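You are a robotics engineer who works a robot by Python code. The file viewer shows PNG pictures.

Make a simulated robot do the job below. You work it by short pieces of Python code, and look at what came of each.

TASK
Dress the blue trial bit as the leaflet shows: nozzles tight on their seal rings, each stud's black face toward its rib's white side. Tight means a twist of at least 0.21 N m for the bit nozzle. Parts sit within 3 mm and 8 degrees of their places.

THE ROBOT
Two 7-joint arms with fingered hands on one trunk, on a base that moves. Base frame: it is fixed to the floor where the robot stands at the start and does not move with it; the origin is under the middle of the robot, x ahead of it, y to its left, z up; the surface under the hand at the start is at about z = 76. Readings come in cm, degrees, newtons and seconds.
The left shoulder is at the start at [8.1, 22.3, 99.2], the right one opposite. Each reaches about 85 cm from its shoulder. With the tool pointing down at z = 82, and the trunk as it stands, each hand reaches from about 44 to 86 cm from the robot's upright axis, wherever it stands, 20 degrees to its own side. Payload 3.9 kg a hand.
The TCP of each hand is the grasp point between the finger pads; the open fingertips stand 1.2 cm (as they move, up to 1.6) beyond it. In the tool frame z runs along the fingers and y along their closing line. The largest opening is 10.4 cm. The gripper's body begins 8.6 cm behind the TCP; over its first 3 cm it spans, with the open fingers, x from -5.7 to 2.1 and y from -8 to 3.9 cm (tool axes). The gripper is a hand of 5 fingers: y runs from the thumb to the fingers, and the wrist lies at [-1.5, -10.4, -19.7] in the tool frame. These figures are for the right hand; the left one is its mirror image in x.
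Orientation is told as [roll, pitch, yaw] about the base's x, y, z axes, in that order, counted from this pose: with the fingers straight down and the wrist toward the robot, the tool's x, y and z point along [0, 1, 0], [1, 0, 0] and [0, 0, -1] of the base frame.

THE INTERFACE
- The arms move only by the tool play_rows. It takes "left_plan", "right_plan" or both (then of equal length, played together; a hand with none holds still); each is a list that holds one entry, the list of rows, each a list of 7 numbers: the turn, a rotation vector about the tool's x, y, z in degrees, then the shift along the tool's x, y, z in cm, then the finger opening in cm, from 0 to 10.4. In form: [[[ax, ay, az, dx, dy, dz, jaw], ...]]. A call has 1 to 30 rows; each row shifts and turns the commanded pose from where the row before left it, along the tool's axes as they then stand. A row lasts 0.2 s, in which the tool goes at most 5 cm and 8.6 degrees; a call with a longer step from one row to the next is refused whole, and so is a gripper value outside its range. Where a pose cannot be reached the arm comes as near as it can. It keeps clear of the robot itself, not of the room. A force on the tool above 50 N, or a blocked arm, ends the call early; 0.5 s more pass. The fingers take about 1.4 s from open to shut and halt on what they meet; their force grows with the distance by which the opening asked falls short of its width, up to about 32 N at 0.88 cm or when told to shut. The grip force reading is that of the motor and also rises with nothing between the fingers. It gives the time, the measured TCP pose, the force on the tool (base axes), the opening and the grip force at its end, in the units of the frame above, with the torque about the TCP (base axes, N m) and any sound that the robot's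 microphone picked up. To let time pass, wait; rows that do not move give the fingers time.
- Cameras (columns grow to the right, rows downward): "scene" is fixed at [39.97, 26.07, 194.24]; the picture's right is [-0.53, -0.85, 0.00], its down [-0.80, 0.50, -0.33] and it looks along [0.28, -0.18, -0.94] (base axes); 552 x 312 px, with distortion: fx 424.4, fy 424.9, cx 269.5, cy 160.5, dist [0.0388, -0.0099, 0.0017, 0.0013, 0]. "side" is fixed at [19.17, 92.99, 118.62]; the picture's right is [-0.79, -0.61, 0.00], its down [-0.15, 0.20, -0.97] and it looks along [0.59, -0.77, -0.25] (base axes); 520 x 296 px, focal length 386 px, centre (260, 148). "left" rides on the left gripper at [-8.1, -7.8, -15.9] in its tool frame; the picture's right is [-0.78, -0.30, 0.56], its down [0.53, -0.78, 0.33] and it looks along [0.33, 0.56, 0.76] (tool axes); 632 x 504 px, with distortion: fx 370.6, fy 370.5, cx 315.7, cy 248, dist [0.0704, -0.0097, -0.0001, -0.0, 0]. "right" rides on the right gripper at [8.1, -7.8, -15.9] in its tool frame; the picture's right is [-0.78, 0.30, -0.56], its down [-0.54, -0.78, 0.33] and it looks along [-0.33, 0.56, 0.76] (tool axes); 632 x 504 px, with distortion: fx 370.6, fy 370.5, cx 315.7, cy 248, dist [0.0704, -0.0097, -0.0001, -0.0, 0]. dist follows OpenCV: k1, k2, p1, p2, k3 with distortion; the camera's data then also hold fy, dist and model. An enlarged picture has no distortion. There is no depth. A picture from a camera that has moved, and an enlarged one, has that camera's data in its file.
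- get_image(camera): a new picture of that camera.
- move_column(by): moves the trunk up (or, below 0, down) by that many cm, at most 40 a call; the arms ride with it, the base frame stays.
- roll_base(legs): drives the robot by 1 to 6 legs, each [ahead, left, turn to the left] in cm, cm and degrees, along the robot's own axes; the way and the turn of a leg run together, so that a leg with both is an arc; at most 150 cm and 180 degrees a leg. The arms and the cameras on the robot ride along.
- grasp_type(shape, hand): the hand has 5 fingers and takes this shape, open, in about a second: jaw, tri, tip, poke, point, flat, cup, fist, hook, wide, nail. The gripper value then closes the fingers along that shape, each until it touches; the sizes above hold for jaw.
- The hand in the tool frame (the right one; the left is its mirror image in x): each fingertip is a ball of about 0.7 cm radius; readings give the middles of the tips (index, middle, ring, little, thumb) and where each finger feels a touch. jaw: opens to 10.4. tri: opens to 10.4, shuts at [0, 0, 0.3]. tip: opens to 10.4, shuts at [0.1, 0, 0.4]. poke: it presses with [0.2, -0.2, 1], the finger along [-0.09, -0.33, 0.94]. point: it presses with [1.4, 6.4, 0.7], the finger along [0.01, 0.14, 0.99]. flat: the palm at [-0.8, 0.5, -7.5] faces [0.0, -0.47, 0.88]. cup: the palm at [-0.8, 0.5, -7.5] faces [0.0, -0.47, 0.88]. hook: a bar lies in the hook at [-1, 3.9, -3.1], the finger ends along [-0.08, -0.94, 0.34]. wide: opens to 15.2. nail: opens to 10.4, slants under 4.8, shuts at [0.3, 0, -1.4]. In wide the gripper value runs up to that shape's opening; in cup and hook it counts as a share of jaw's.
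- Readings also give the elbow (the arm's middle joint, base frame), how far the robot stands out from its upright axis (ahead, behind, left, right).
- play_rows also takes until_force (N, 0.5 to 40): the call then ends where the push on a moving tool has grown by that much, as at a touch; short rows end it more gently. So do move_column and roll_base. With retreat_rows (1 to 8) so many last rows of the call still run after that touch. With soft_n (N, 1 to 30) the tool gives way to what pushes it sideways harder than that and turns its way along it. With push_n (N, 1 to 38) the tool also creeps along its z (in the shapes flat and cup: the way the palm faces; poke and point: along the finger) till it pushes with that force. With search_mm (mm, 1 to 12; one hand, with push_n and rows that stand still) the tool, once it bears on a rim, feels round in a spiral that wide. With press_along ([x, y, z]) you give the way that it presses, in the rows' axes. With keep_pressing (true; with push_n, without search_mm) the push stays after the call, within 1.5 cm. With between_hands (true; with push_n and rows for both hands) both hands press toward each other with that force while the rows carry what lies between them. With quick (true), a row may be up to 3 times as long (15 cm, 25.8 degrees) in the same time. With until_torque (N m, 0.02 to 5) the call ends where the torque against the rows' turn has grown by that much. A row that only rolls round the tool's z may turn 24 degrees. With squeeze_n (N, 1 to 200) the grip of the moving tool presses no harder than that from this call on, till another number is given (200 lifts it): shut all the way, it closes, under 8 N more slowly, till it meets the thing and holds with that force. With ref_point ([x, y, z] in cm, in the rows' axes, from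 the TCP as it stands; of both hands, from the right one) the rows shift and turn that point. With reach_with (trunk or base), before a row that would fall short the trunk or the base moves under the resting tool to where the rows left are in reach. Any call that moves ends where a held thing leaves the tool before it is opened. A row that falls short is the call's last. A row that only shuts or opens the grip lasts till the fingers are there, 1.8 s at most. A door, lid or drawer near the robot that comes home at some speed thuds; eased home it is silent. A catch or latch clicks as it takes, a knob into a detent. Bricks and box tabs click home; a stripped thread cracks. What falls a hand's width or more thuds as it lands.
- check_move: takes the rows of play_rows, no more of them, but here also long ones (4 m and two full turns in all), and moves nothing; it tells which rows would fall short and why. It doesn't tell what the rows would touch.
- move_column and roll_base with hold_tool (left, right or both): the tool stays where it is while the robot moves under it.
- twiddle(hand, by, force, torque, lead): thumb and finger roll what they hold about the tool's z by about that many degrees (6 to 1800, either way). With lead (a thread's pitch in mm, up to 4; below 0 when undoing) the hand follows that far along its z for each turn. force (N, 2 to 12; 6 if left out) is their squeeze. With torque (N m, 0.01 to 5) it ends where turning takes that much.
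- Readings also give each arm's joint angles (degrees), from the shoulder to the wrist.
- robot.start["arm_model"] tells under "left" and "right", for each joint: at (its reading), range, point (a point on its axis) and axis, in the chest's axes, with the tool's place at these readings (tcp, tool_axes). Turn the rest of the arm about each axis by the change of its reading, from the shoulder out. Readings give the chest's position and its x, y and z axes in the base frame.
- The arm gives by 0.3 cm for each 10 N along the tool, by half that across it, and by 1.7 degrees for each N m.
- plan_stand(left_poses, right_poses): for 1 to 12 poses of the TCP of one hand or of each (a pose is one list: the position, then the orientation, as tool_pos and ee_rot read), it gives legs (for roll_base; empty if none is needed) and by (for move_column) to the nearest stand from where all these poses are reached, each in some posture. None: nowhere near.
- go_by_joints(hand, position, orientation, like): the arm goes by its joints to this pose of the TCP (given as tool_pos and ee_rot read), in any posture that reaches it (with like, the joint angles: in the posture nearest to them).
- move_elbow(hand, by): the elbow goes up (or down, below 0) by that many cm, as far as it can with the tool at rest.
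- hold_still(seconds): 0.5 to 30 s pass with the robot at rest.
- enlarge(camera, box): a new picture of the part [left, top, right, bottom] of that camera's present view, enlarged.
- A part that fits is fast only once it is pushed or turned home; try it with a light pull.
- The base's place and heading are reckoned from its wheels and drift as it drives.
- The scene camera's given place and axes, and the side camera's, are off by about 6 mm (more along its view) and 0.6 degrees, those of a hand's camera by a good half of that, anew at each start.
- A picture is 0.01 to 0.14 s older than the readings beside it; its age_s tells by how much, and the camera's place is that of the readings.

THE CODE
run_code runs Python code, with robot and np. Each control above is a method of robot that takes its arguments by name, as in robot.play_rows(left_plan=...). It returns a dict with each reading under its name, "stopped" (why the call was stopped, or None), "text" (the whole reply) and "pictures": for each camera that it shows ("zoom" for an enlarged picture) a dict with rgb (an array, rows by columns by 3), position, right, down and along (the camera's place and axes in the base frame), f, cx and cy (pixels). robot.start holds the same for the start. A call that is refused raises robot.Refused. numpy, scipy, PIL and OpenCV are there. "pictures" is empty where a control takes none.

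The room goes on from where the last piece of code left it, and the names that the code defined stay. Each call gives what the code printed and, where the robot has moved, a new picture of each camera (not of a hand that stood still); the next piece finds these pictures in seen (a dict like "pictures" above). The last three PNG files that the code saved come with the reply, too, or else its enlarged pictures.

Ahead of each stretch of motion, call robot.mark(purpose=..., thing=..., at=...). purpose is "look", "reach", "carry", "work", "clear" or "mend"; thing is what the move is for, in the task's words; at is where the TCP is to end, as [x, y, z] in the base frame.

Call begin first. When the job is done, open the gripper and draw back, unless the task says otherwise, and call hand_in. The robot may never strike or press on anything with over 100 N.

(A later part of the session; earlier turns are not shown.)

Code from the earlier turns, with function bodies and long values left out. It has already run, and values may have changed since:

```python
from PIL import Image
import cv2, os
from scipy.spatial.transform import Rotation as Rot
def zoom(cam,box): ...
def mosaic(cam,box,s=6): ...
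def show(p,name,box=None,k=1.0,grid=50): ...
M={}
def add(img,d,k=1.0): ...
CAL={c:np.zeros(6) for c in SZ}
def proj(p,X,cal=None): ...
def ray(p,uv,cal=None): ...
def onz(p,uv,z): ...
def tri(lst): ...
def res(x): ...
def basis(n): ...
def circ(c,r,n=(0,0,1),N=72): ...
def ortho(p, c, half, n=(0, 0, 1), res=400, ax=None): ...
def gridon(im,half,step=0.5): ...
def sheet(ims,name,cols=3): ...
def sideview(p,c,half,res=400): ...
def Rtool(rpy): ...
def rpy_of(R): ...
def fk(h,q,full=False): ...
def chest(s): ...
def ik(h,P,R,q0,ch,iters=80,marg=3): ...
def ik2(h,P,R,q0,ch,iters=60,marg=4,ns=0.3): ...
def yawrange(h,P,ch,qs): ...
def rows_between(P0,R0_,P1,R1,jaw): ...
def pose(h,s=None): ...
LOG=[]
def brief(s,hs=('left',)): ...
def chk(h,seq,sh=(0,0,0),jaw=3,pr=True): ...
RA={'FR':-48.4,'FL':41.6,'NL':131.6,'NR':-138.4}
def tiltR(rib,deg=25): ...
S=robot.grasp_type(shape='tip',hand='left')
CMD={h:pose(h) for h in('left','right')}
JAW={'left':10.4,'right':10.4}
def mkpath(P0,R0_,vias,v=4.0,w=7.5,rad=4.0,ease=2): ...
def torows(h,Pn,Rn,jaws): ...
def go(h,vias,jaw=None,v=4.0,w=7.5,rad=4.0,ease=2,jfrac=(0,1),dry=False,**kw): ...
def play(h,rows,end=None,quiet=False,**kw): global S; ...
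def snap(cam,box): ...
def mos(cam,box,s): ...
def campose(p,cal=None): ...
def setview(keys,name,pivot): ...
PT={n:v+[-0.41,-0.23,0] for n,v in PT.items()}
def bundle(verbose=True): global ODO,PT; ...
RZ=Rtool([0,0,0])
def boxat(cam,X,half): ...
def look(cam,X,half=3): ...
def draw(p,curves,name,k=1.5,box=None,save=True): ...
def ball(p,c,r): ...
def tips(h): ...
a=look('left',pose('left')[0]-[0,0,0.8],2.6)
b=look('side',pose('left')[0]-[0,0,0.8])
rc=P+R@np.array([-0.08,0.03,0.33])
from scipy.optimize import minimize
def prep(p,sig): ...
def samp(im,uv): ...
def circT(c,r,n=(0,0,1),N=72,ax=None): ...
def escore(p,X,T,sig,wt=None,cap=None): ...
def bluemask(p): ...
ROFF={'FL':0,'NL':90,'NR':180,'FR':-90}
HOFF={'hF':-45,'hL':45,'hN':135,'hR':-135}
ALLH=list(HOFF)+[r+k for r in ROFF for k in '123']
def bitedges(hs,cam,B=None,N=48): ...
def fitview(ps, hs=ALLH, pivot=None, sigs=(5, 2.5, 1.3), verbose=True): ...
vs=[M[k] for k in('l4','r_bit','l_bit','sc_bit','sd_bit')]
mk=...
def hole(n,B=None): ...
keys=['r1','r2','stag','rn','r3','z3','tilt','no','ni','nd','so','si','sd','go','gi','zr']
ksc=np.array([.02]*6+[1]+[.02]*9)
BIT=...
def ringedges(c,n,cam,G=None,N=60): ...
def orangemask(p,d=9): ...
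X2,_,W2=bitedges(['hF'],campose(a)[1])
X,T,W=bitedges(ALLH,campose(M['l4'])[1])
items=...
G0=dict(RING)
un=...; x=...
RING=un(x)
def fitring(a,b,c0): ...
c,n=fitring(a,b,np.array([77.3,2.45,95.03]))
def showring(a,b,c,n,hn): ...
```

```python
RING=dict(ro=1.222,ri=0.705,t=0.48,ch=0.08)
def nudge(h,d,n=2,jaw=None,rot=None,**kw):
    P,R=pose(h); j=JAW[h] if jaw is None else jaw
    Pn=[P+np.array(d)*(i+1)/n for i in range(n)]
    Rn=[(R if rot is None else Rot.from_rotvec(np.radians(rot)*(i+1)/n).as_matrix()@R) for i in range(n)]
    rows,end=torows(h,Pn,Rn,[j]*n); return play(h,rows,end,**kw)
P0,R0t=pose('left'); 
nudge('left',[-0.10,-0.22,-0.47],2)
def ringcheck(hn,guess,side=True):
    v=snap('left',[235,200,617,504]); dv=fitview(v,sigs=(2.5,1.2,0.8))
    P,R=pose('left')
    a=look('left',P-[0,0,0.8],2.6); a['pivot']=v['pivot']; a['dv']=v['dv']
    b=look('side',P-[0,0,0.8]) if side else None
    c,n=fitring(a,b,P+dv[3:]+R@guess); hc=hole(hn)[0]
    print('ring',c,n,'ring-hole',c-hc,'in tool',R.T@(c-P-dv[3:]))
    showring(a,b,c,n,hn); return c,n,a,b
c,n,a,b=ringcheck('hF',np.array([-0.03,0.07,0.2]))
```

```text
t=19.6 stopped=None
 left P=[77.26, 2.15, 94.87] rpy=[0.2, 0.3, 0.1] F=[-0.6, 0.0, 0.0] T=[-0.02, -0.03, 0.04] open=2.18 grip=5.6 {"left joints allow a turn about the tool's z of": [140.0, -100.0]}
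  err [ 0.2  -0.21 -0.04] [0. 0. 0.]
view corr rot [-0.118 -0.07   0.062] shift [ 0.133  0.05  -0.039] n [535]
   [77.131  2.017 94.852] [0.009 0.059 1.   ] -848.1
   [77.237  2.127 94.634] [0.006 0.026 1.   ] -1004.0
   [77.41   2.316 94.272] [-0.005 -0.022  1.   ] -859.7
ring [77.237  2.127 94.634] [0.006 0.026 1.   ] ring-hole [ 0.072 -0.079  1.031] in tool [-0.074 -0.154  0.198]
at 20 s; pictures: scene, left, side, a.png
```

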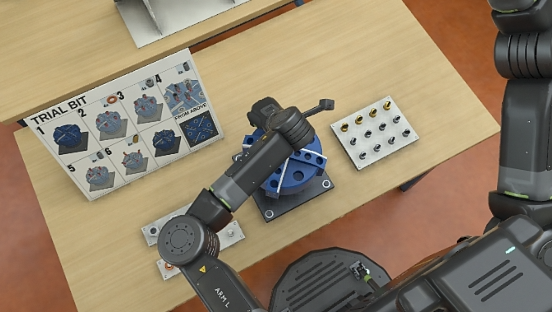

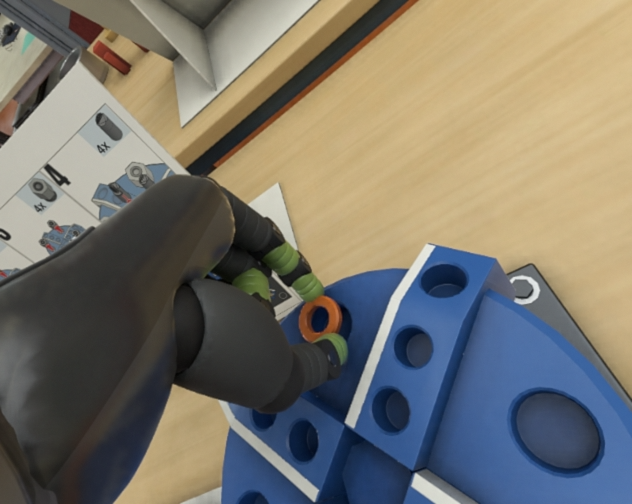

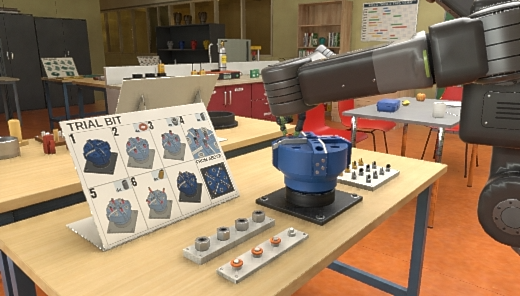

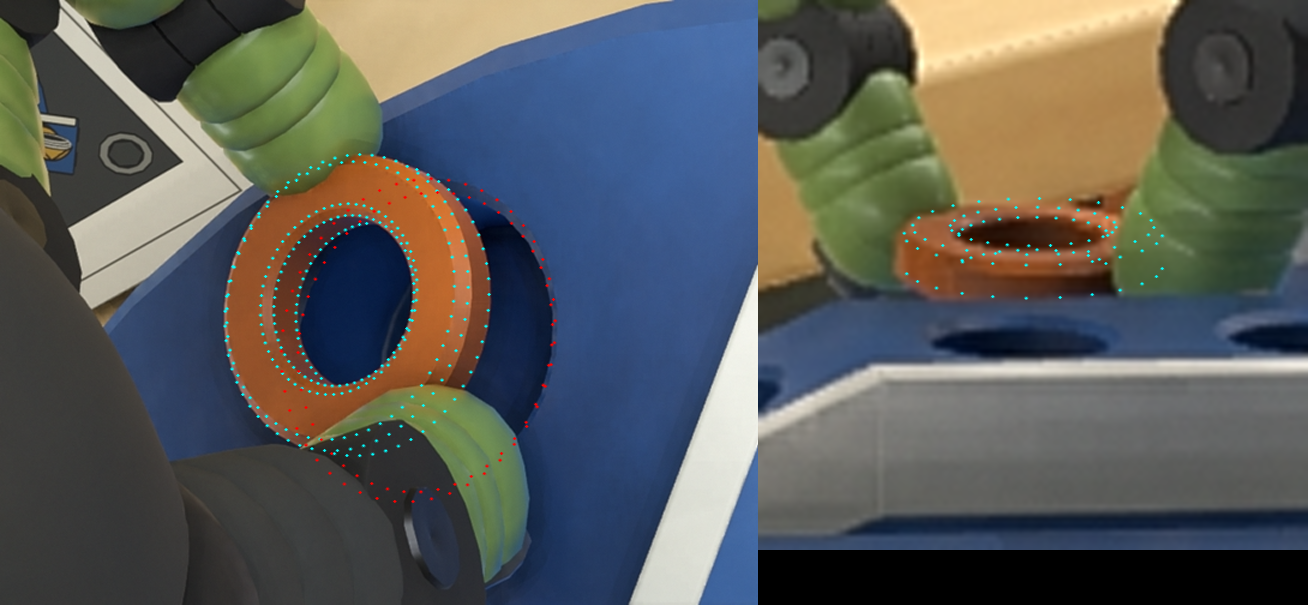

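```python
for nm,p in(('l3',M['l3']),('l3z',M['l3z']),('l4',M['l4']),('a',a),('last',dict(S['pictures']['left'],S=S))):
    P,R=pose('left',p['S']); Rc=np.array([p['right'],p['down'],p['along']]).T
    print(nm,R.T@(np.array(p['position'])-P),(R.T@Rc).T.round(4).tolist(),p['position'])
for i in range(3):
    g=robot.get_image(camera='left'); print(g['pictures']['left']['position'],g['pictures']['left']['along'],g['text'][:200])
for h,rows,kw,s in LOG:
    c_,Rc_=chest(s); p_,r_=fk('left',s['left_joint angles']); print(np.array(s['left_tool_pos'])-(c_+Rc_@p_), s['chest position'], s['robot x, y, heading'])
```

```text
Traceback (most recent call last):
  File "code33", line 2, in <module>
    for nm,p in(('l3',M['l3']),('l3z',M['l3z']),('l4',M['l4']),('a',a),('last',dict(S['pictures']['left'],S=S))):
                                                                                    ~~~~~~~~~~~~~^^^^^^^^
KeyError: 'left'
at 20 s; pictures: none, as the robot has not moved
```

```python
print(S['pictures'].keys())
for nm,p in(('l3',M['l3']),('l3z',M['l3z']),('l4',M['l4']),('a',a),('last',dict(seen['left'],S=S))):
    P,R=pose('left',p['S']); Rc=np.array([p['right'],p['down'],p['along']]).T
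    print(nm,R.T@(np.array(p['position'])-P),(R.T@Rc).T.round(4).tolist(),p['position'])
for i in range(2):
    g=robot.get_image(camera='left'); print(g['pictures']['left']['position'],g['pictures']['left']['along'],g['text'][:200])
for h,rows,kw,s in LOG:
    c_,Rc_=chest(s); p_,r_=fk('left',s['left_joint angles']); print(np.array(s['left_tool_pos'])-(c_+Rc_@p_), s['chest position'], s['robot x, y, heading'])
```

```text
dict_keys([])
l3 [ -8.026  -7.859 -15.763] [[-0.7754, -0.2963, 0.5576], [0.5356, -0.7765, 0.3321], [0.3346, 0.5561, 0.7608]] [53.64 16.08 99.1 ]
l3z [ -8.026  -7.859 -15.763] [[-0.7754, -0.2963, 0.5576], [0.5356, -0.7765, 0.3321], [0.3346, 0.5561, 0.7608]] [53.64 16.08 99.1 ]
l4 [ -8.081  -7.868 -15.957] [[-0.7773, -0.297, 0.5546], [0.5348, -0.7761, 0.334], [0.3313, 0.5563, 0.7622]] [ 69.39  -5.57 111.35]
a [ -8.131  -8.068 -15.926] [[-0.7757, -0.2986, 0.556], [0.5367, -0.7756, 0.3322], [0.332, 0.5561, 0.762]] [ 69.29  -6.05 110.81]
last [ -8.131  -8.068 -15.926] [[-0.7757, -0.2986, 0.556], [0.5367, -0.7756, 0.3322], [0.332, 0.5561, 0.762]] [ 69.29  -6.05 110.81]
[ 69.29  -6.05 110.81] [ 0.551  0.336 -0.764] taken
[ 69.29  -6.05 110.81] [ 0.551  0.336 -0.764] taken
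[ 0.192 -0.026 -0.164] [22.33, 5.05, 119.26] [24.34, 5.12, 0.1]
[ 0.151  0.069 -0.187] [22.34, 5.04, 119.21] [24.34, 5.12, 0.1]
[ 0.125  0.014 -0.255] [22.32, 5.04, 119.21] [24.34, 5.12, 0.1]
[ 0.276  0.147 -0.114] [22.43, 4.95, 118.97] [24.34, 5.12, 0.1]
[ 0.378  0.062 -0.167] [22.43, 4.94, 118.97] [24.34, 5.12, 0.1]
at 20 s; pictures: none, as the robot has not moved
```

```python
P,R=pose('left'); d=R.T@np.array([-0.08,0.06,-0.12])
play('left',[[0,0,0,*map(float,d),0],[0,0,0,0,0,0,0],[0,0,0,0,0,0,3.2]]); print(S['text'][-300:])
a=look('left',hole('hF')[0],3); show(a,'a',k=1.3,grid=0)
```

```text
t=21.5 stopped=None
 left P=[77.14, 2.44, 94.94] rpy=[0.2, 0.3, 0.1] F=[-0.9, -1.1, -0.4] T=[0.0, 0.02, 0.0] open=3.34 grip=0.0 {"left joints allow a turn about the tool's z of": [140.0, -100.0]}
allow a turn about the tool's z of: [140.0, -100.0]
trunk travel left (down, up): [-30.5, 8.7]
robot x, y, heading: [24.34, 5.12, 0.1]
stands out: [62.8, 36.4, 33.8, 42.0]
chest position: [22.43, 4.95, 118.97]
chest axes: [[0.9995, 0.0024, -0.0304], [-0.0023, 1.0, 0.0008], [0.0304, -0.0008, 0.9995]]
at 21 s; pictures: scene, left, side, a.png
```

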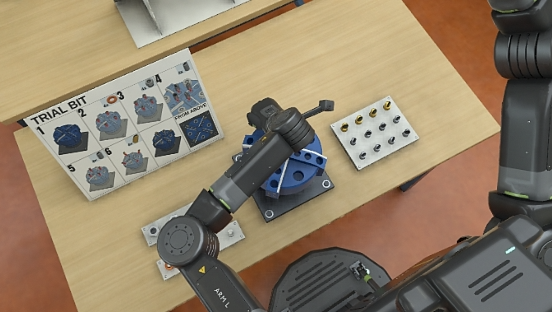

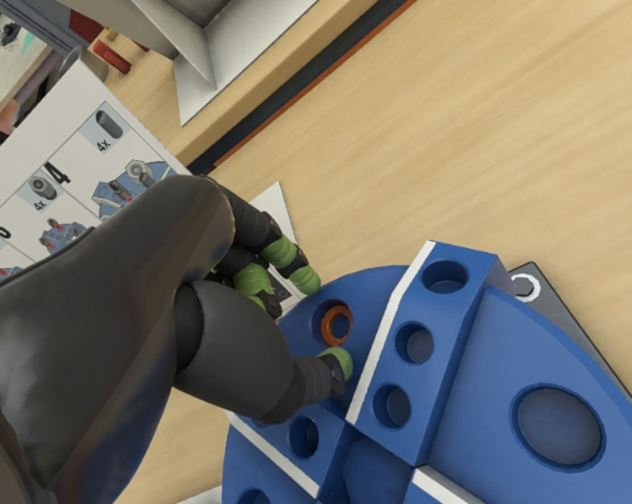

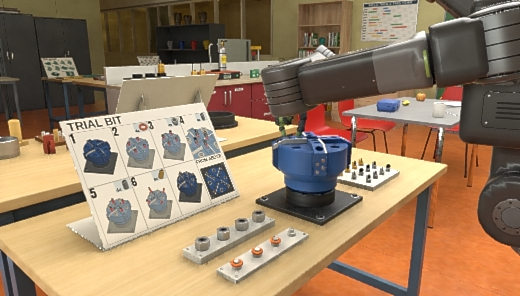

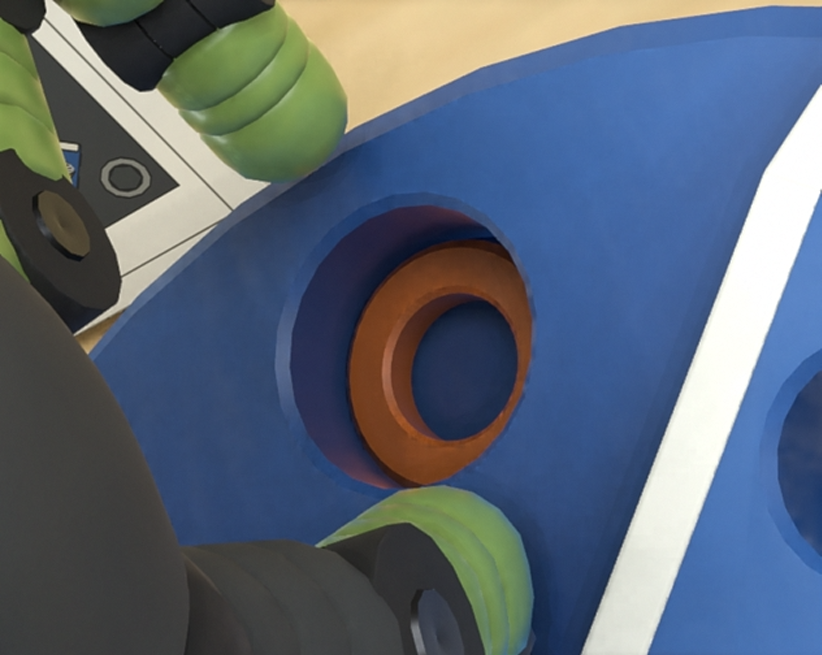

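```python
v=snap('left',[235,200,617,504]); dv=fitview(v,sigs=(2.5,1.2,0.8)); a['pivot']=v['pivot']; a['dv']=v['dv']
c,n=fitring(a,None,hole('hF')[0]-[0,0,1.25]); print('ring in hole',c-hole('hF')[0],n)
MOUNT={}
for h in('left','right'):
    sx=-1 if h=='left' else 1
    ps=[p for p in [M['l3'],M['l4'],a] ] if h=='left' else []
    P,R=pose(h,robot.start); p=robot.start['pictures'][h]
    Rm=[R.T@np.array([p['right'],p['down'],p['along']]).T]
    for p in ps: Rm.append(pose(h,p['S'])[1].T@np.array([p['right'],p['down'],p['along']]).T)
    MOUNT[h]=(Rot.from_matrix(np.array(Rm)).mean().as_matrix(),np.array([sx*8.1,-7.85,-15.9]))
def toolfrom(p):
    # tool pose implied by a (fitted) hand picture
    h=p['cam']; Rm,tm=MOUNT[h]; c=CAL[h]; Rm2=Rm@Rot.from_rotvec(c[:3]).as_matrix(); tm2=tm+Rm@c[3:]
    Rc,tc=campose(p); R=Rc@Rm2.T; return tc-R@tm2,R
P,R=toolfrom(v); print(P,rpy_of(R))
CMD['left']=(P,R)
GP=np.array([-0.08,0.0,0.42])
def ringtgt(o): return PT[o]+[0,0,-0.24]-RZ@GP
tgt=ringtgt('o1')
robot.mark(purpose='reach',thing='second seal ring',at=[float(x) for x in tgt])
go('left',[(P+[0,0,5.5],0),([66,21,100],0),(tgt+[0,0,8],0),(tgt+[0,-0.1,1.6],0)],jaw=3.3,v=4,rad=4)
```

```text
view corr rot [-0.176 -0.141 -0.028] shift [ 0.052 -0.134 -0.025] n [519]
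   [77.105  2.232 92.411] [-0.063  0.026  1.   ] -437.6
   [77.207  2.322 92.249] [0.026 0.042 1.   ] -505.4
   [77.247  2.362 92.159] [0.011 0.035 1.   ] -507.1
ring in hole [ 0.081  0.156 -1.444] [0.011 0.035 0.999]
[77.075  2.274 94.777] [ 0.021  0.197 -0.004]
t=25.5 stopped=None
 left P=[62.55, 30.07, 80.14] rpy=[-0.4, -0.1, -0.1] F=[-0.3, -0.1, -1.2] T=[0.01, 0.01, -0.03] open=3.34 grip=0.0 {"left joints allow a turn about the tool's z of": [40.0, -100.0]}
  err [-0.001 -0.053  0.02 ] [-0.4 -0.1 -0.1]
at 26 s; pictures: scene, left, side, 199_zoom.png
```

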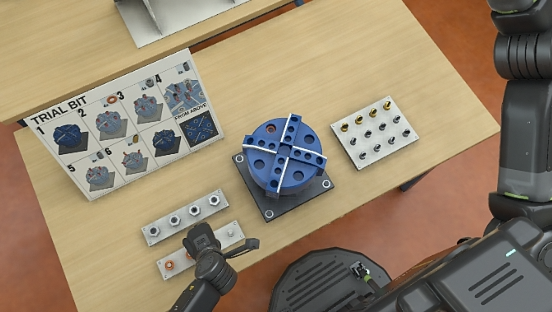

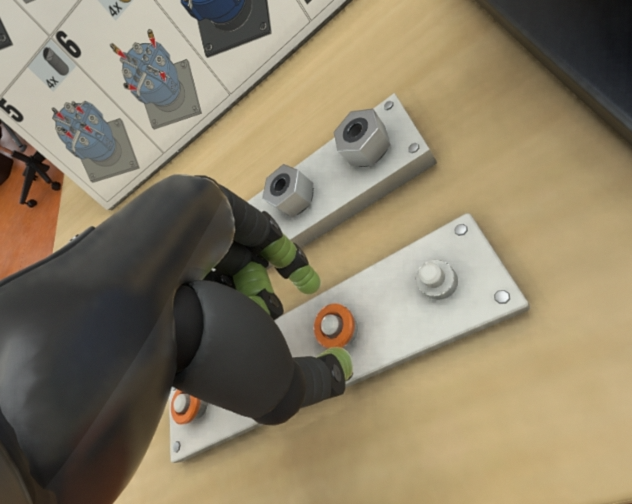

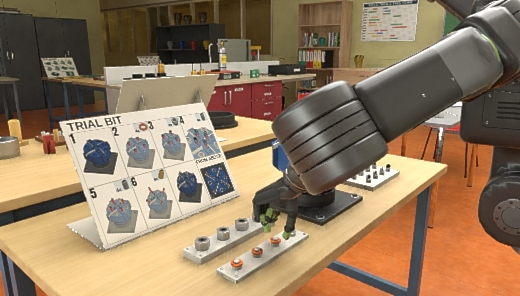

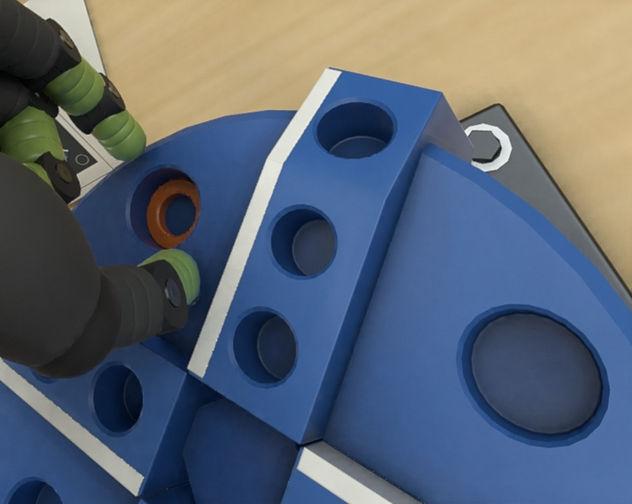

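```python
def handmask(p):
    # 1 where the hand is not
    if '_hm' not in p:
        im=p['rgb'].astype(int); g=(im[...,1]>im[...,0]*1.05)&(im[...,1]>im[...,2]*1.25); dk=(im.max(2)<75)
        m=(g|dk).astype(np.uint8); k=max(3,int(p['f']/28))|1
        m=cv2.morphologyEx(cv2.morphologyEx(m,cv2.MORPH_CLOSE,np.ones((3,3),np.uint8)),cv2.MORPH_OPEN,np.ones((k,k),np.uint8))
        p['_hm']=(1-cv2.dilate(m|g.astype(np.uint8),np.ones((7,7),np.uint8))).astype(np.float32)
    return p['_hm']
def fitgen(ps,X,T,W,sigs=(2.5,1.3,0.8),mask=handmask,verbose=True):
    ps=ps if isinstance(ps,list) else [ps]
    for p in ps: p['pivot']=np.array(p['S'][p['cam']+'_tool_pos'],float); p['dv']=np.zeros(6)
    x=np.zeros(6); sc=np.r_[[np.radians(0.12)]*3,[0.1]*3]
    for sig in sigs:
        Wk=[W*samp(mask(p),proj(p,X)) for p in ps]
        def f(x):
            s=0
            for p,w in zip(ps,Wk): p['dv']=x*sc; s+=escore(p,X[w>0.3],T[w>0.3],sig,w[w>0.3])
            return -s+1.5*(x[:3]**2).sum()+0.3*(x[3:]**2).sum()
        x=minimize(f,x,method='BFGS',options=dict(eps=0.03,maxiter=60)).x; f(x)
    if verbose: print('view corr rot',np.degrees(x[:3]*sc[:3]),'shift',x[3:]*sc[3:],'n',[int((w>0.3).sum()) for w in Wk])
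    return x*sc
NOZ=['z0','z1','z2','z3']; RINGS=['o1','o2','o3']
def rackedges(cam):
    E=[]
    for n in('gFR','gNR','gFL','gNL','nFR','nNR','nFL','nNL'):
        X,T,_=circT(PT[n]-[0,0,0.03],0.345,N=24); E.append((X,T,np.ones(24)))
    for n in NOZ:
        X,T,_=circT(PT[n],0.865,N=36); E.append((X,T,np.ones(36)))
    for n in RINGS:
        X,T,W=ringedges(PT[n]-[0,0,0.24],np.array([0,0,1.]),cam,N=24); W[-24:]=0; E.append((X,T,W*0.7))
    return [np.concatenate(e) for e in zip(*E)]
def rackfix(box=(160,70,560,480)):
    v=mos('left',box,2); X,T,W=rackedges(campose(v)[1]); fitgen(v,X,T,W)
    draw(v,[(X[W>0],(255,0,0))],'a',1.2); P,R=toolfrom(v); print('tool',P,rpy_of(R)); return P,R,v
P,R,v=rackfix()
print('ring in tool',R.T@(PT['o1']-[0,0,0.24]-P))
```

```text
view corr rot [-0.007 -0.046  0.048] shift [ 0.017  0.166 -0.108] n [351]
tool [62.392 30.003 80.083] [-0.203 -0.253  0.063]
ring in tool [0.147 0.15  1.984]
at 26 s; pictures: a.png
```

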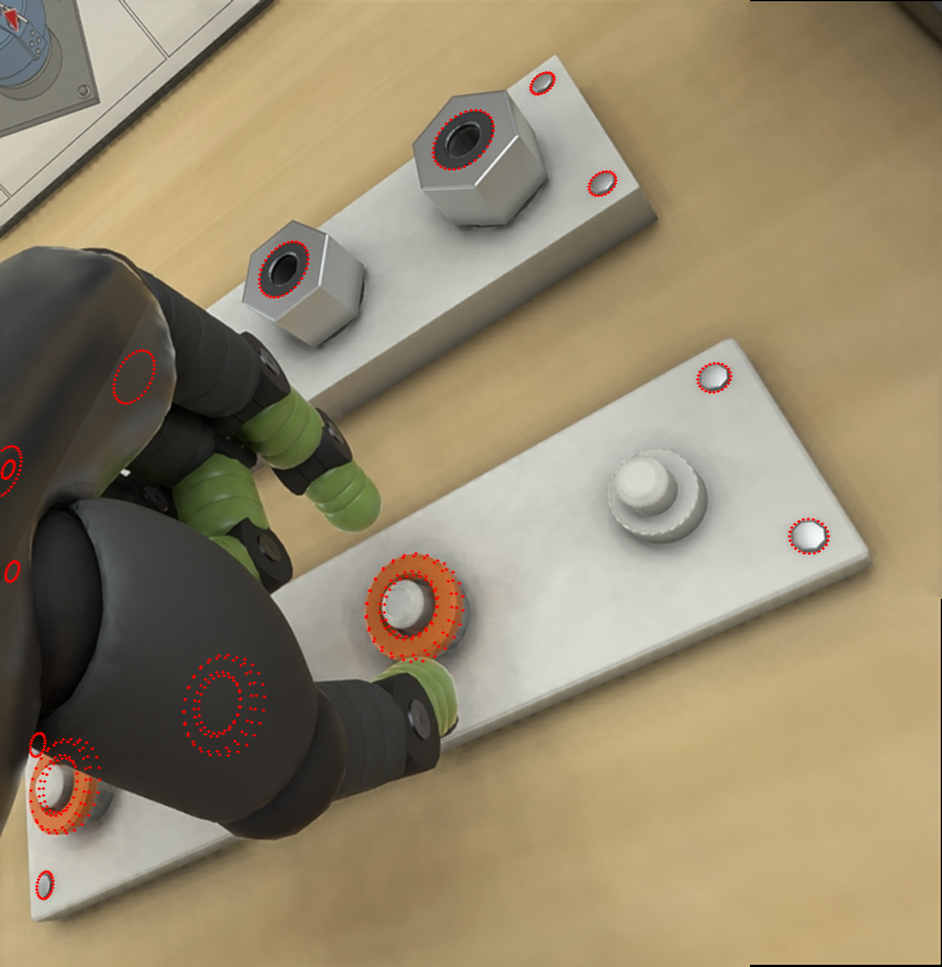

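```python
def gripdown(h,d,jaw_mid,sq=5,n=3):
    d=np.array(d,float); fr=np.array([0.45,0.37,0.18]); lat=np.array([0.6,0.4,0])
    rows=[[0,0,0,float(d[0]*l),float(d[1]*l),float(d[2]*f),JAW[h]] for f,l in zip(fr,lat)]
    rows+=[[0,0,0,0,0,0,0]]
    play(h,rows,squeeze_n=sq); print(S[h+'_fingertips'][0],S[h+'_fingertips'][4],S.get(h+'_touch'))
GPR=np.array([-0.05,0.06,0.36])
dtool=R.T@(PT['o1']-[0,0,0.24]-P)-GPR
gripdown('left',dtool,3.0)
PE=(P+R@dtool,R)
a=look('left',PT['o1']); b=look('side',PT['o1']); show(a,'a',grid=0); show(b,'b',k=1.5,grid=0)
```

```text
t=27.7 stopped=None
 left P=[62.7, 30.28, 78.57] rpy=[-0.3, -0.1, -0.1] F=[-1.6, -0.2, 0.3] T=[-0.01, 0.0, 0.0] open=1.99 grip=5.2 {"left joints allow a turn about the tool's z of": [40.0, -110.0]}
[-0.09, 1.79, 0.38] [-0.01, -1.68, 0.34] [[-0.04, 1.21, 0.35], None, None, None, [0.02, -1.11, 0.24]]
at 28 s; pictures: scene, left, side, a.png, b.png
```

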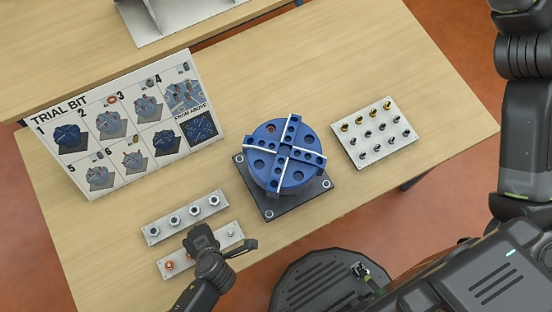

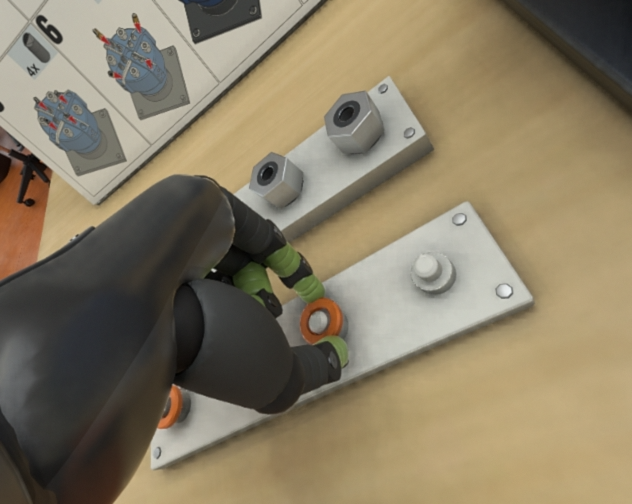

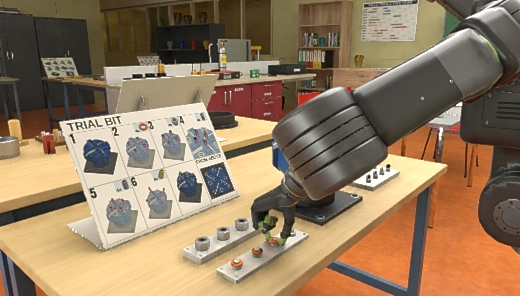

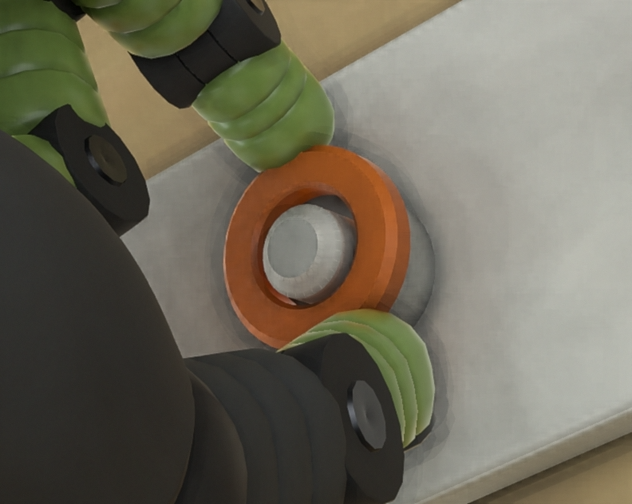

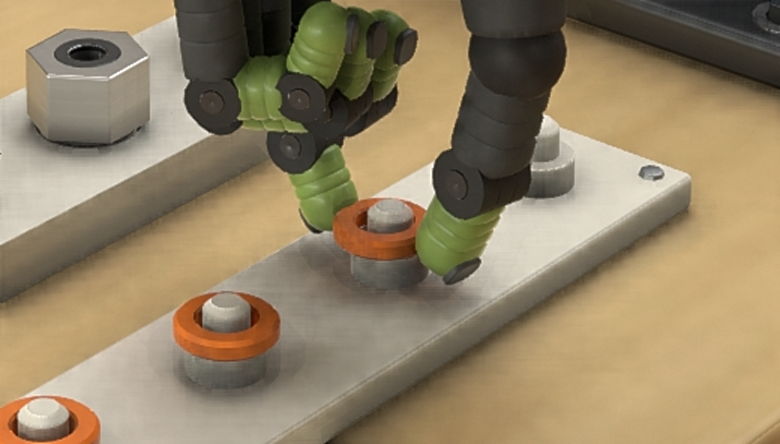

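```python
def carry_ring(hn,name,PE,bias=(0,-0.1,0)):
    hc=hole(hn)[0]; tgt=hc+[0,0,1.45]-RZ@np.array([-0.03,0.1,0.27])+bias
    robot.mark(purpose='carry',thing=name,at=[float(x) for x in tgt-[0,0,0.55]])
    P,R=PE; CMD['left']=PE
    Pn1,Rn1=mkpath(P,R,[(P+[-0.1,0,1.2],R)],v=0.6,ease=0)
    mid=np.array([65,19,100.]) if hn!='hL' else np.array([66,19,100.])
    Pn2,Rn2=mkpath(Pn1[-1],Rn1[-1],[(P+[0.3,-0.5,7],R),(mid,0),(tgt+[0,0,4.5],0),(tgt,0)],v=3.8,rad=4,ease=2)
    Pn=np.r_[Pn1,Pn2]; Rn=np.r_[Rn1,Rn2]
    rows,end=torows('left',Pn,Rn,[0]*len(Pn))
    play('left',rows,end); print(S.get('left_touch'))
def ringcheck(hn,guess=np.array([-0.03,0.1,0.25]),side=True,box=(150,120,632,504)):
    v=mos('left',box,2); dv=fitview(v,sigs=(3,1.5,0.9)); P,R=toolfrom(v)
    X,T,W=bitedges(ALLH,campose(v)[1]); draw(v,[(X[W>0],(255,0,0))],'c',1)
    a=look('left',P-[0,0,0.8],2.6); a['pivot']=v['pivot']; a['dv']=v['dv']
    b=look('side',P-[0,0,0.8]) if side else None
    c,n=fitring(a,b,P+R@guess); hc=hole(hn)[0]
    print('tool',P,'ring',c,n,'ring-hole',c-hc,'in tool',R.T@(c-P))
    showring(a,b,c,n,hn); return c,n,P,R
carry_ring('hR','second seal ring to the right nozzle hole',PE)
c,n,P,R=ringcheck('hR')
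```

```text
t=31.6 stopped=stopped in row 17 (left hand): the held thing left the tool; the commanded pose is now the measured one
 left P=[68.62, 0.57, 99.75] rpy=[0.2, 0.4, 0.1] F=[0.2, 0.5, -0.1] T=[-0.02, 0.04, 0.02] open=0.92 grip=0.1 {"left joints allow a turn about the tool's z of": [230.0, -110.0], 'stopped in row 17 (left hand)': 'the held thing left the tool; the commanded pose is now the measured one'}
  err [-0.815  5.218  4.427] [0.2   0.4   0.099]
None
view corr rot [ 0.125 -0.312  0.007] shift [-0.048 -0.043  0.048] n [889]
   [69.067  0.94  99.575] [0.03  0.037 1.   ] -19.3
   [69.803  0.587 99.862] [-0.152 -0.247  1.   ] -48.8
   [68.984  0.513 99.517] [ 0.048 -0.013  1.   ] -20.8
tool [68.583  0.532 99.673] ring [69.803  0.587 99.862] [-0.146 -0.237  0.961] ring-hole [0.268 5.166 6.259] in tool [ 0.053  1.22  -0.191]
at 32 s; pictures: scene, left, side, c.png, a.png
```

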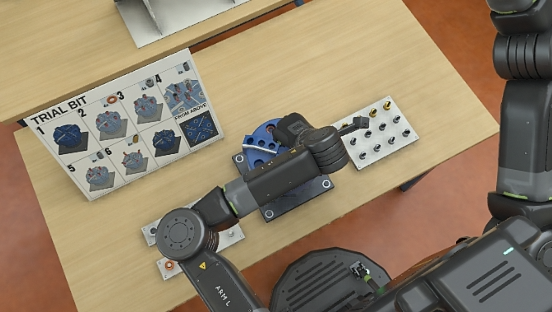

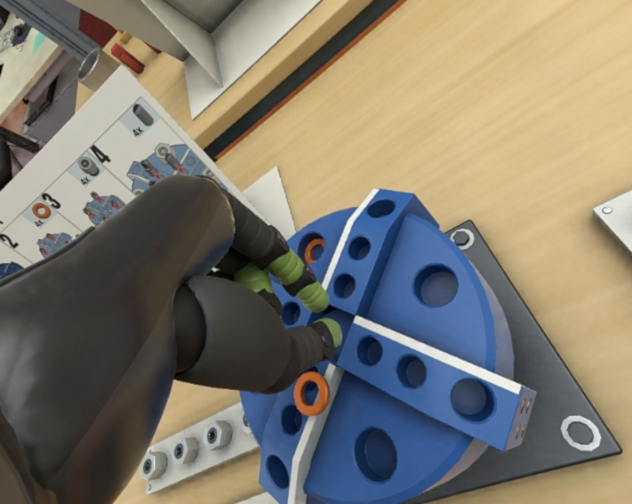

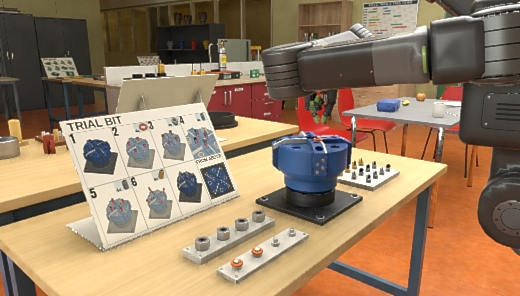

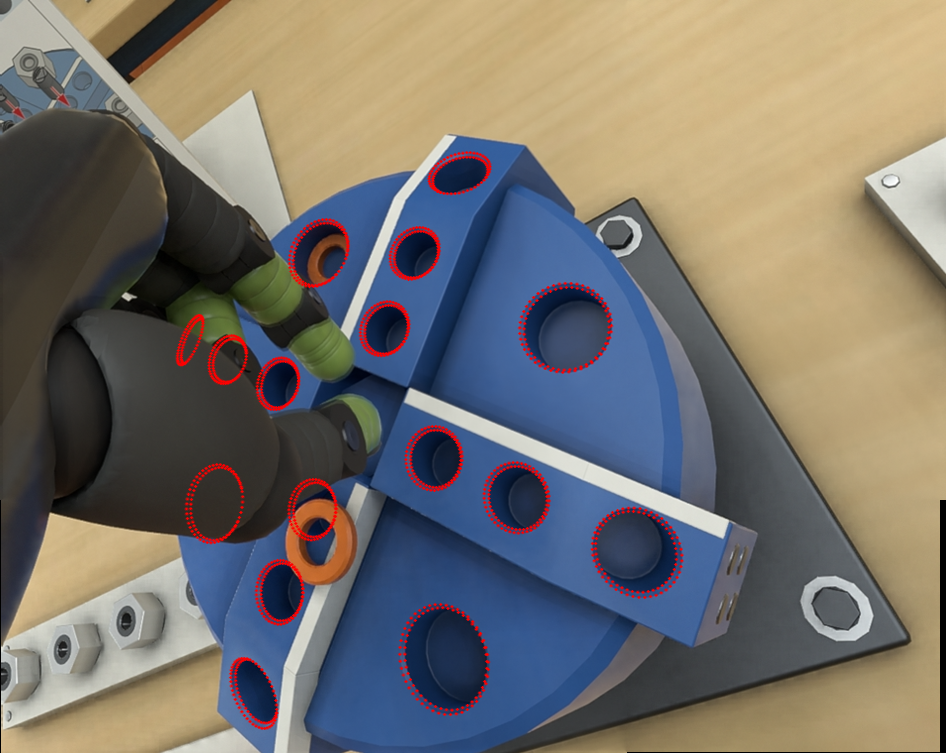

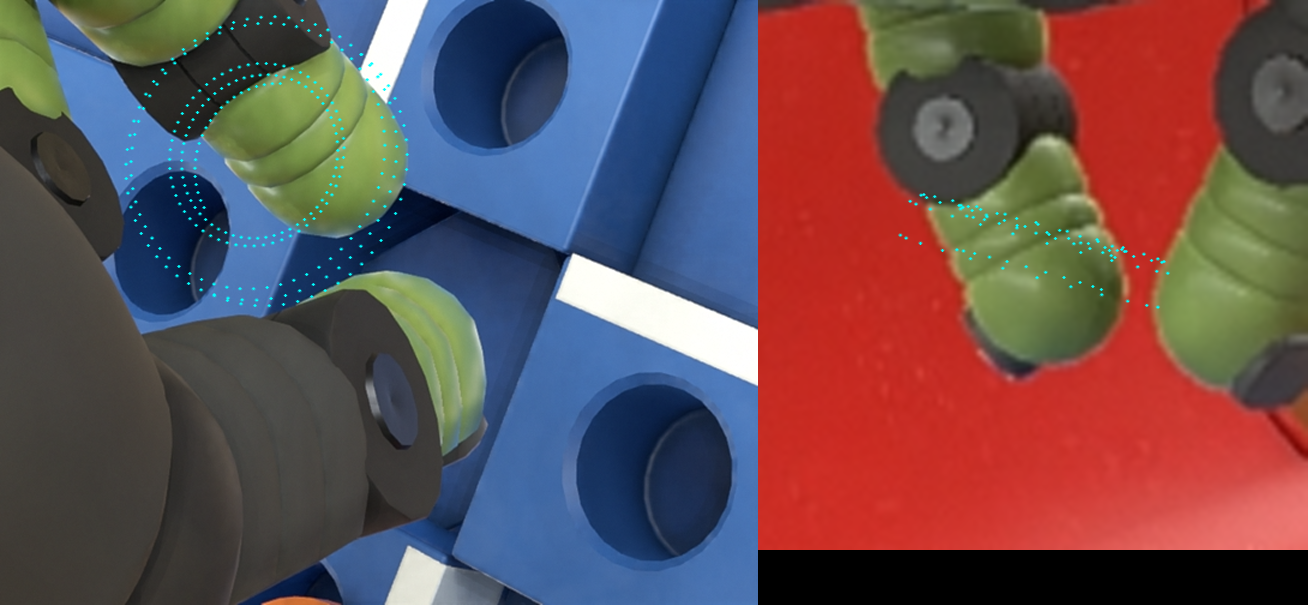

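```python
v=M['l5']=mos('left',(150,120,632,504),2); dv=fitview(v,sigs=(3,1.5,0.9)); P,R=toolfrom(v); CMD['left']=(P,R)
g=onz(v,(321,542),95.24); print(g)
a=look('left',g,2.6); a['pivot']=v['pivot']; a['dv']=v['dv']; b=look('side',g)
c,n=fitring(a,b,g); showring(a,b,c,n,'NL2')
u=np.array([np.cos(np.radians(BIT['ang']+90)),np.sin(np.radians(BIT['ang']+90)),0]); w=np.cross([0,0,1],u)
print('ring',c,n,'along rib',(c[:2]-BIT['c'])@u[:2],'toward white',(c[:2]-BIT['c'])@w[:2])
show(b,'b',k=2,grid=0)
print(LOG[-1][3]['text'])
```

```text
view corr rot [ 0.056 -0.094  0.022] shift [0.019 0.054 0.028] n [889]
[66.795  4.831 95.24 ]
   [66.743  4.692 95.461] [ 0.086 -0.089  1.   ] -1087.3
   [66.799  4.809 95.29 ] [-0.012  0.02   1.   ] -1359.9
   [66.865  4.954 95.059] [-0.022  0.004  1.   ] -1062.0
ring [66.799  4.809 95.29 ] [-0.012  0.02   1.   ] along rib 3.7285666775546957 toward white 0.911970860894495
clock: 31.6
left_tool_pos: [68.62, 0.57, 99.75]
left_ee_rot: [0.2, 0.4, 0.1]
left_force: [0.2, 0.5, -0.1]
left_ft_torque: [-0.02, 0.04, 0.02]
left_opening: 0.92
left_grip_force: 0.1
left_shape: tip
left_fingertips: [[-0.04, 1.27, 0.41], [0.88, -0.37, -4.76], [2.52, -0.68, -5.63], [3.59, -0.94, -6.18], [0.08, -1.03, 0.44]]
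left_joint angles: [83.5, 11.2, -80.2, 106.9, 47.3, -101.0, 87.4]
left_elbow: [58.59, 31.93, 114.7]
right_tool_pos: [79.62, -15.59, 138.28]
right_ee_rot: [0.0, 0.2, 0.1]
right_force: [0.3, 0.0, -0.4]
right_ft_torque: [-0.05, 0.01, -0.01]
right_opening: 10.37
right_grip_force: 0.0
right_shape: jaw
right_fingertips: [[0.64, 5.8, 0.34], [-1.06, 5.88, 0.43], [-2.79, 5.91, 0.05], [-4.25, 5.77, -1.92], [0.01, -5.92, 0.17]]
right_joint angles: [127.2, 24.9, -73.5, 53.9, -100.5, 101.9, -152.3]
right_elbow: [50.87, -29.41, 136.78]
left joints allow a turn about the tool's z of: [230.0, -110.0]
trunk travel left (down, up): [-30.4, 8.8]
robot x, y, heading: [24.34, 5.12, 0.1]
stands out: [62.8, 36.5, 32.7, 41.7]
chest position: [22.35, 5.17, 118.87]
chest axes: [[0.9995, 0.0024, -0.031], [-0.0024, 1.0, -0.0005], [0.031, 0.0006, 0.9995]]
stopped in row 17 (left hand): the held thing left the tool; the commanded pose is now the measured one
at 32 s; pictures: a.png, b.png
```

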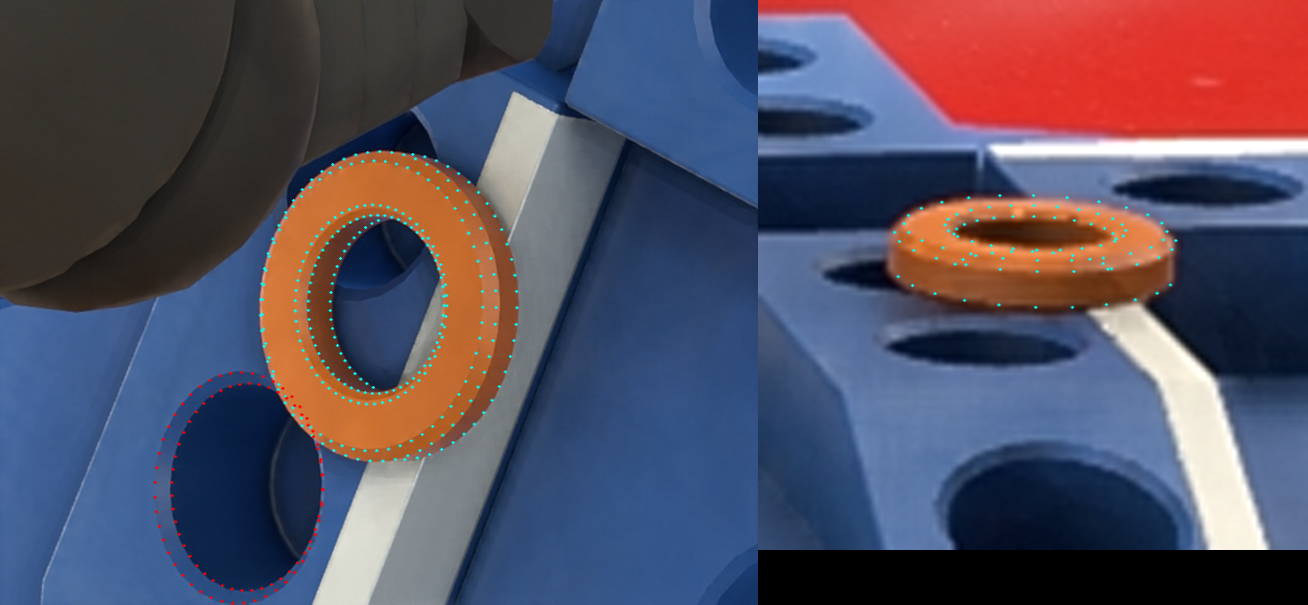

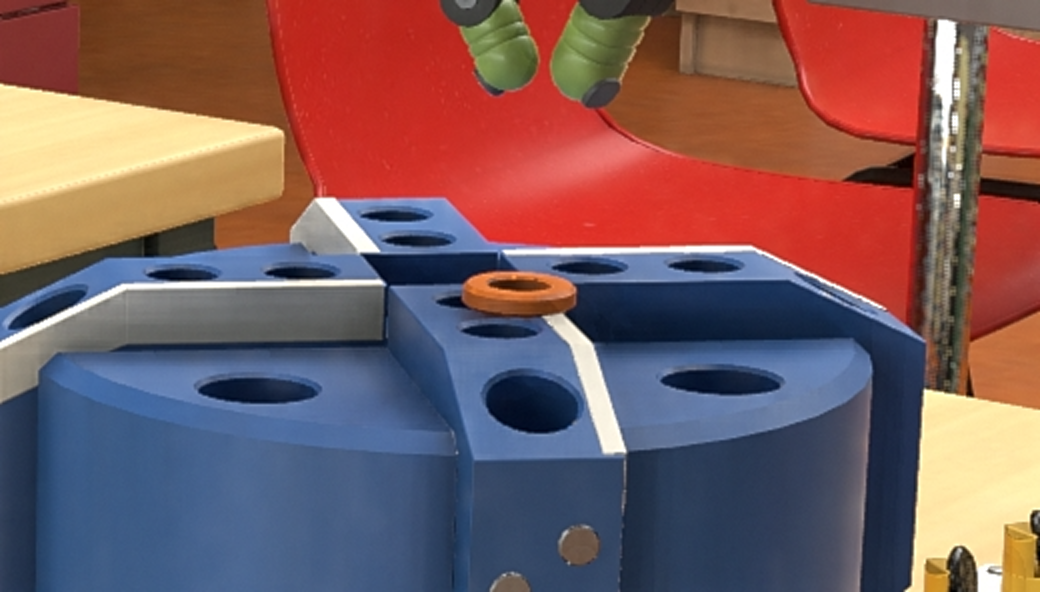

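```python
RC=c.copy(); RC[2]=95.25
robot.mark(purpose='mend',thing='second seal ring, fallen on the rib',at=[66.8,4.8,95.4])
S=robot.grasp_type(shape='nail',hand='left'); JAW['left']=10.4; print(S['left_fingertips'])
go('left',[([RC[0],RC[1],97.8],0)],jaw=3.5,v=1.3,ease=1); print(S['left_fingertips'],S['left_opening'])
P,R=pose('left')
a=look('left',P,3.5); b=look('side',P-[0,0,0.5]); ti,tt=tips('left')
for p,nm,k in((a,'a',1.5),(b,'b',2)): draw(p,[(ball(p,ti,0.65),(255,0,0)),(ball(p,tt,0.8),(255,0,0))],nm,k)
```

```text
[[0.06, 5.54, 0.39], [0.93, -0.34, -4.7], [2.52, -0.68, -5.63], [3.62, -0.8, -6.23], [0.06, -5.68, 0.14]]
t=35.0 stopped=None
 left P=[66.85, 5.21, 97.8] rpy=[0.0, 0.1, 0.0] F=[-0.1, 0.0, -0.7] T=[0.0, -0.05, 0.02] open=3.43 grip=0.1 {"left joints allow a turn about the tool's z of": [240.0, -90.0]}
  err [0.051 0.401 0.   ] [ 0.   0.1 -0. ]
[[-0.23, 2.41, -1.41], [0.93, -0.34, -4.7], [2.52, -0.68, -5.63], [3.62, -0.8, -6.23], [-0.17, -2.55, -1.44]] 3.43
at 35 s; pictures: scene, left, side, a.png, b.png
```

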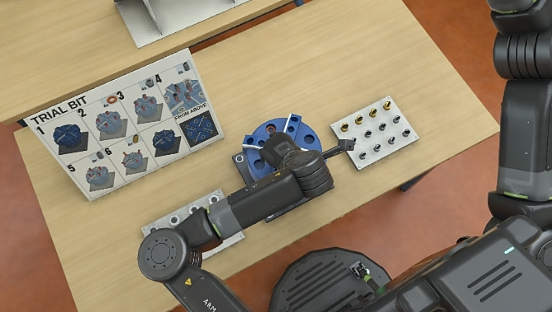

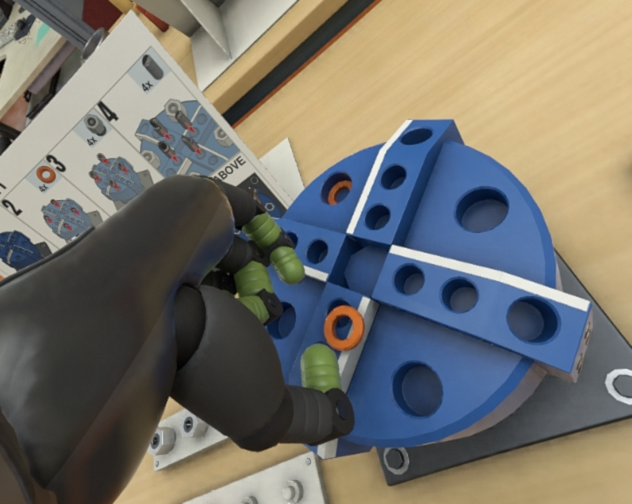

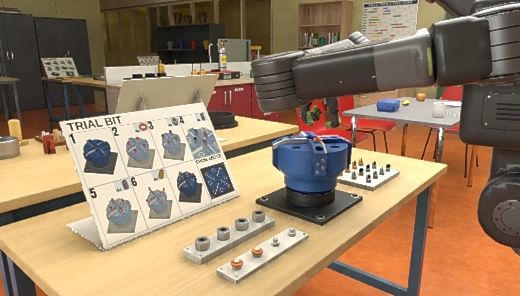

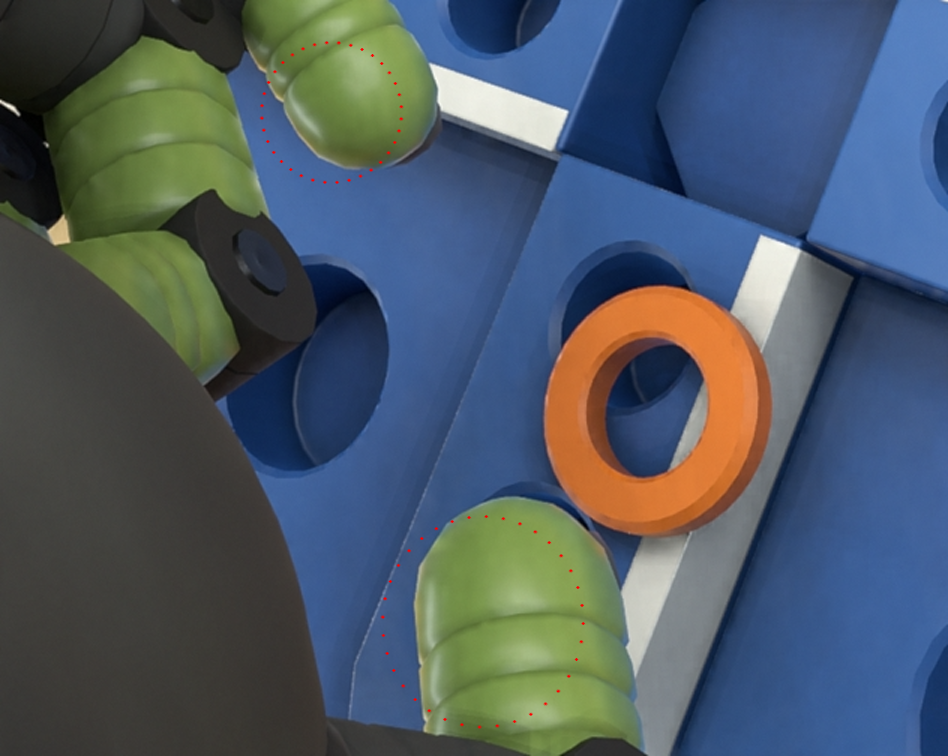

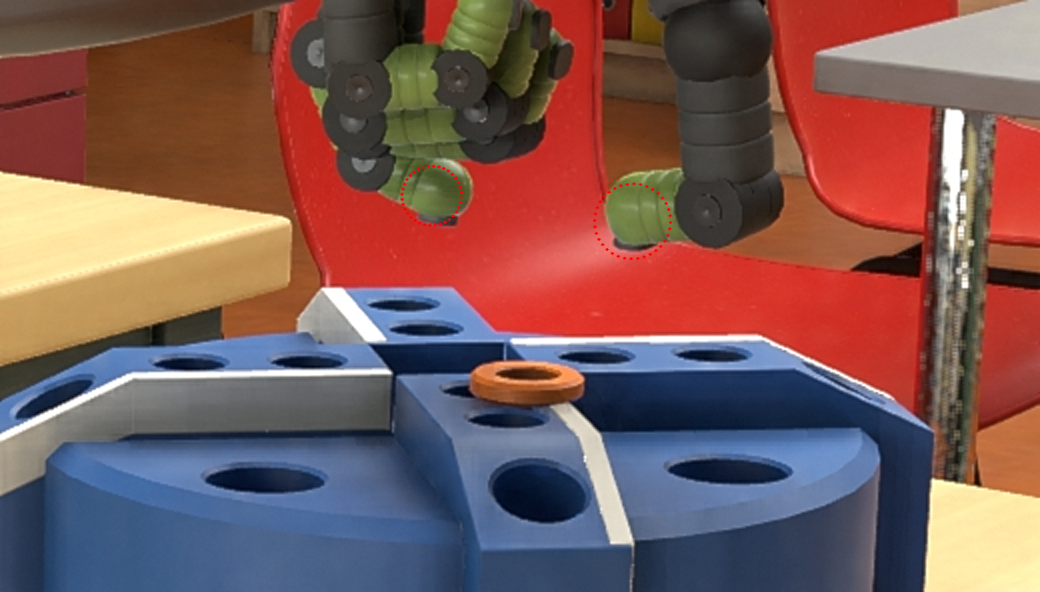

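```python
v=mos('left',(150,100,632,504),2); dv=fitview(v,sigs=(3,1.5,0.9)); P,R=toolfrom(v); CMD['left']=(P,R)
a['pivot']=v['pivot']; a['dv']=v['dv']
bi=tri([(a,np.array([365,97])/1.5),(b,np.array([440,190])/2)]); bt=tri([(a,np.array([516,597])/1.5),(b,np.array([640,208])/2)])
print(P,rpy_of(R),'index',bi,R.T@(bi-P),'thumb',bt,R.T@(bt-P))
print(proj(a,bi)*1.5,proj(b,bi)*2,proj(a,bt)*1.5,proj(b,bt)*2)
c,n=fitring(a,b,RC); print(c)
sheet([gridon(sideview(b,bi,1.5,500),1.5,0.25),gridon(sideview(b,bt,1.5,500),1.5,0.25)],'b',2)
z=look('left',bi,1.2); show(z,'a',k=1.2,grid=0)
```

```text
view corr rot [-0.033 -0.059  0.03 ] shift [0.016 0.098 0.012] n [953]
[66.851  4.975 97.729] [ 0.025 -0.042  0.036] index [69.205  4.684 99.275] [-0.292  2.355 -1.545] thumb [64.299  4.684 99.467] [-0.288 -2.551 -1.741]
[362.493  94.984] [440.987 190.915] [513.468 594.723] [641.053 208.63 ]
   [66.725  4.756 95.44 ] [ 0.075 -0.046  1.   ] -1319.0
   [66.794  4.816 95.285] [-0.003  0.005  1.   ] -1453.7
   [66.896  4.916 95.053] [-0.026  0.022  1.   ] -1163.1
[66.794  4.816 95.285]
at 35 s; pictures: b.png, a.png
```

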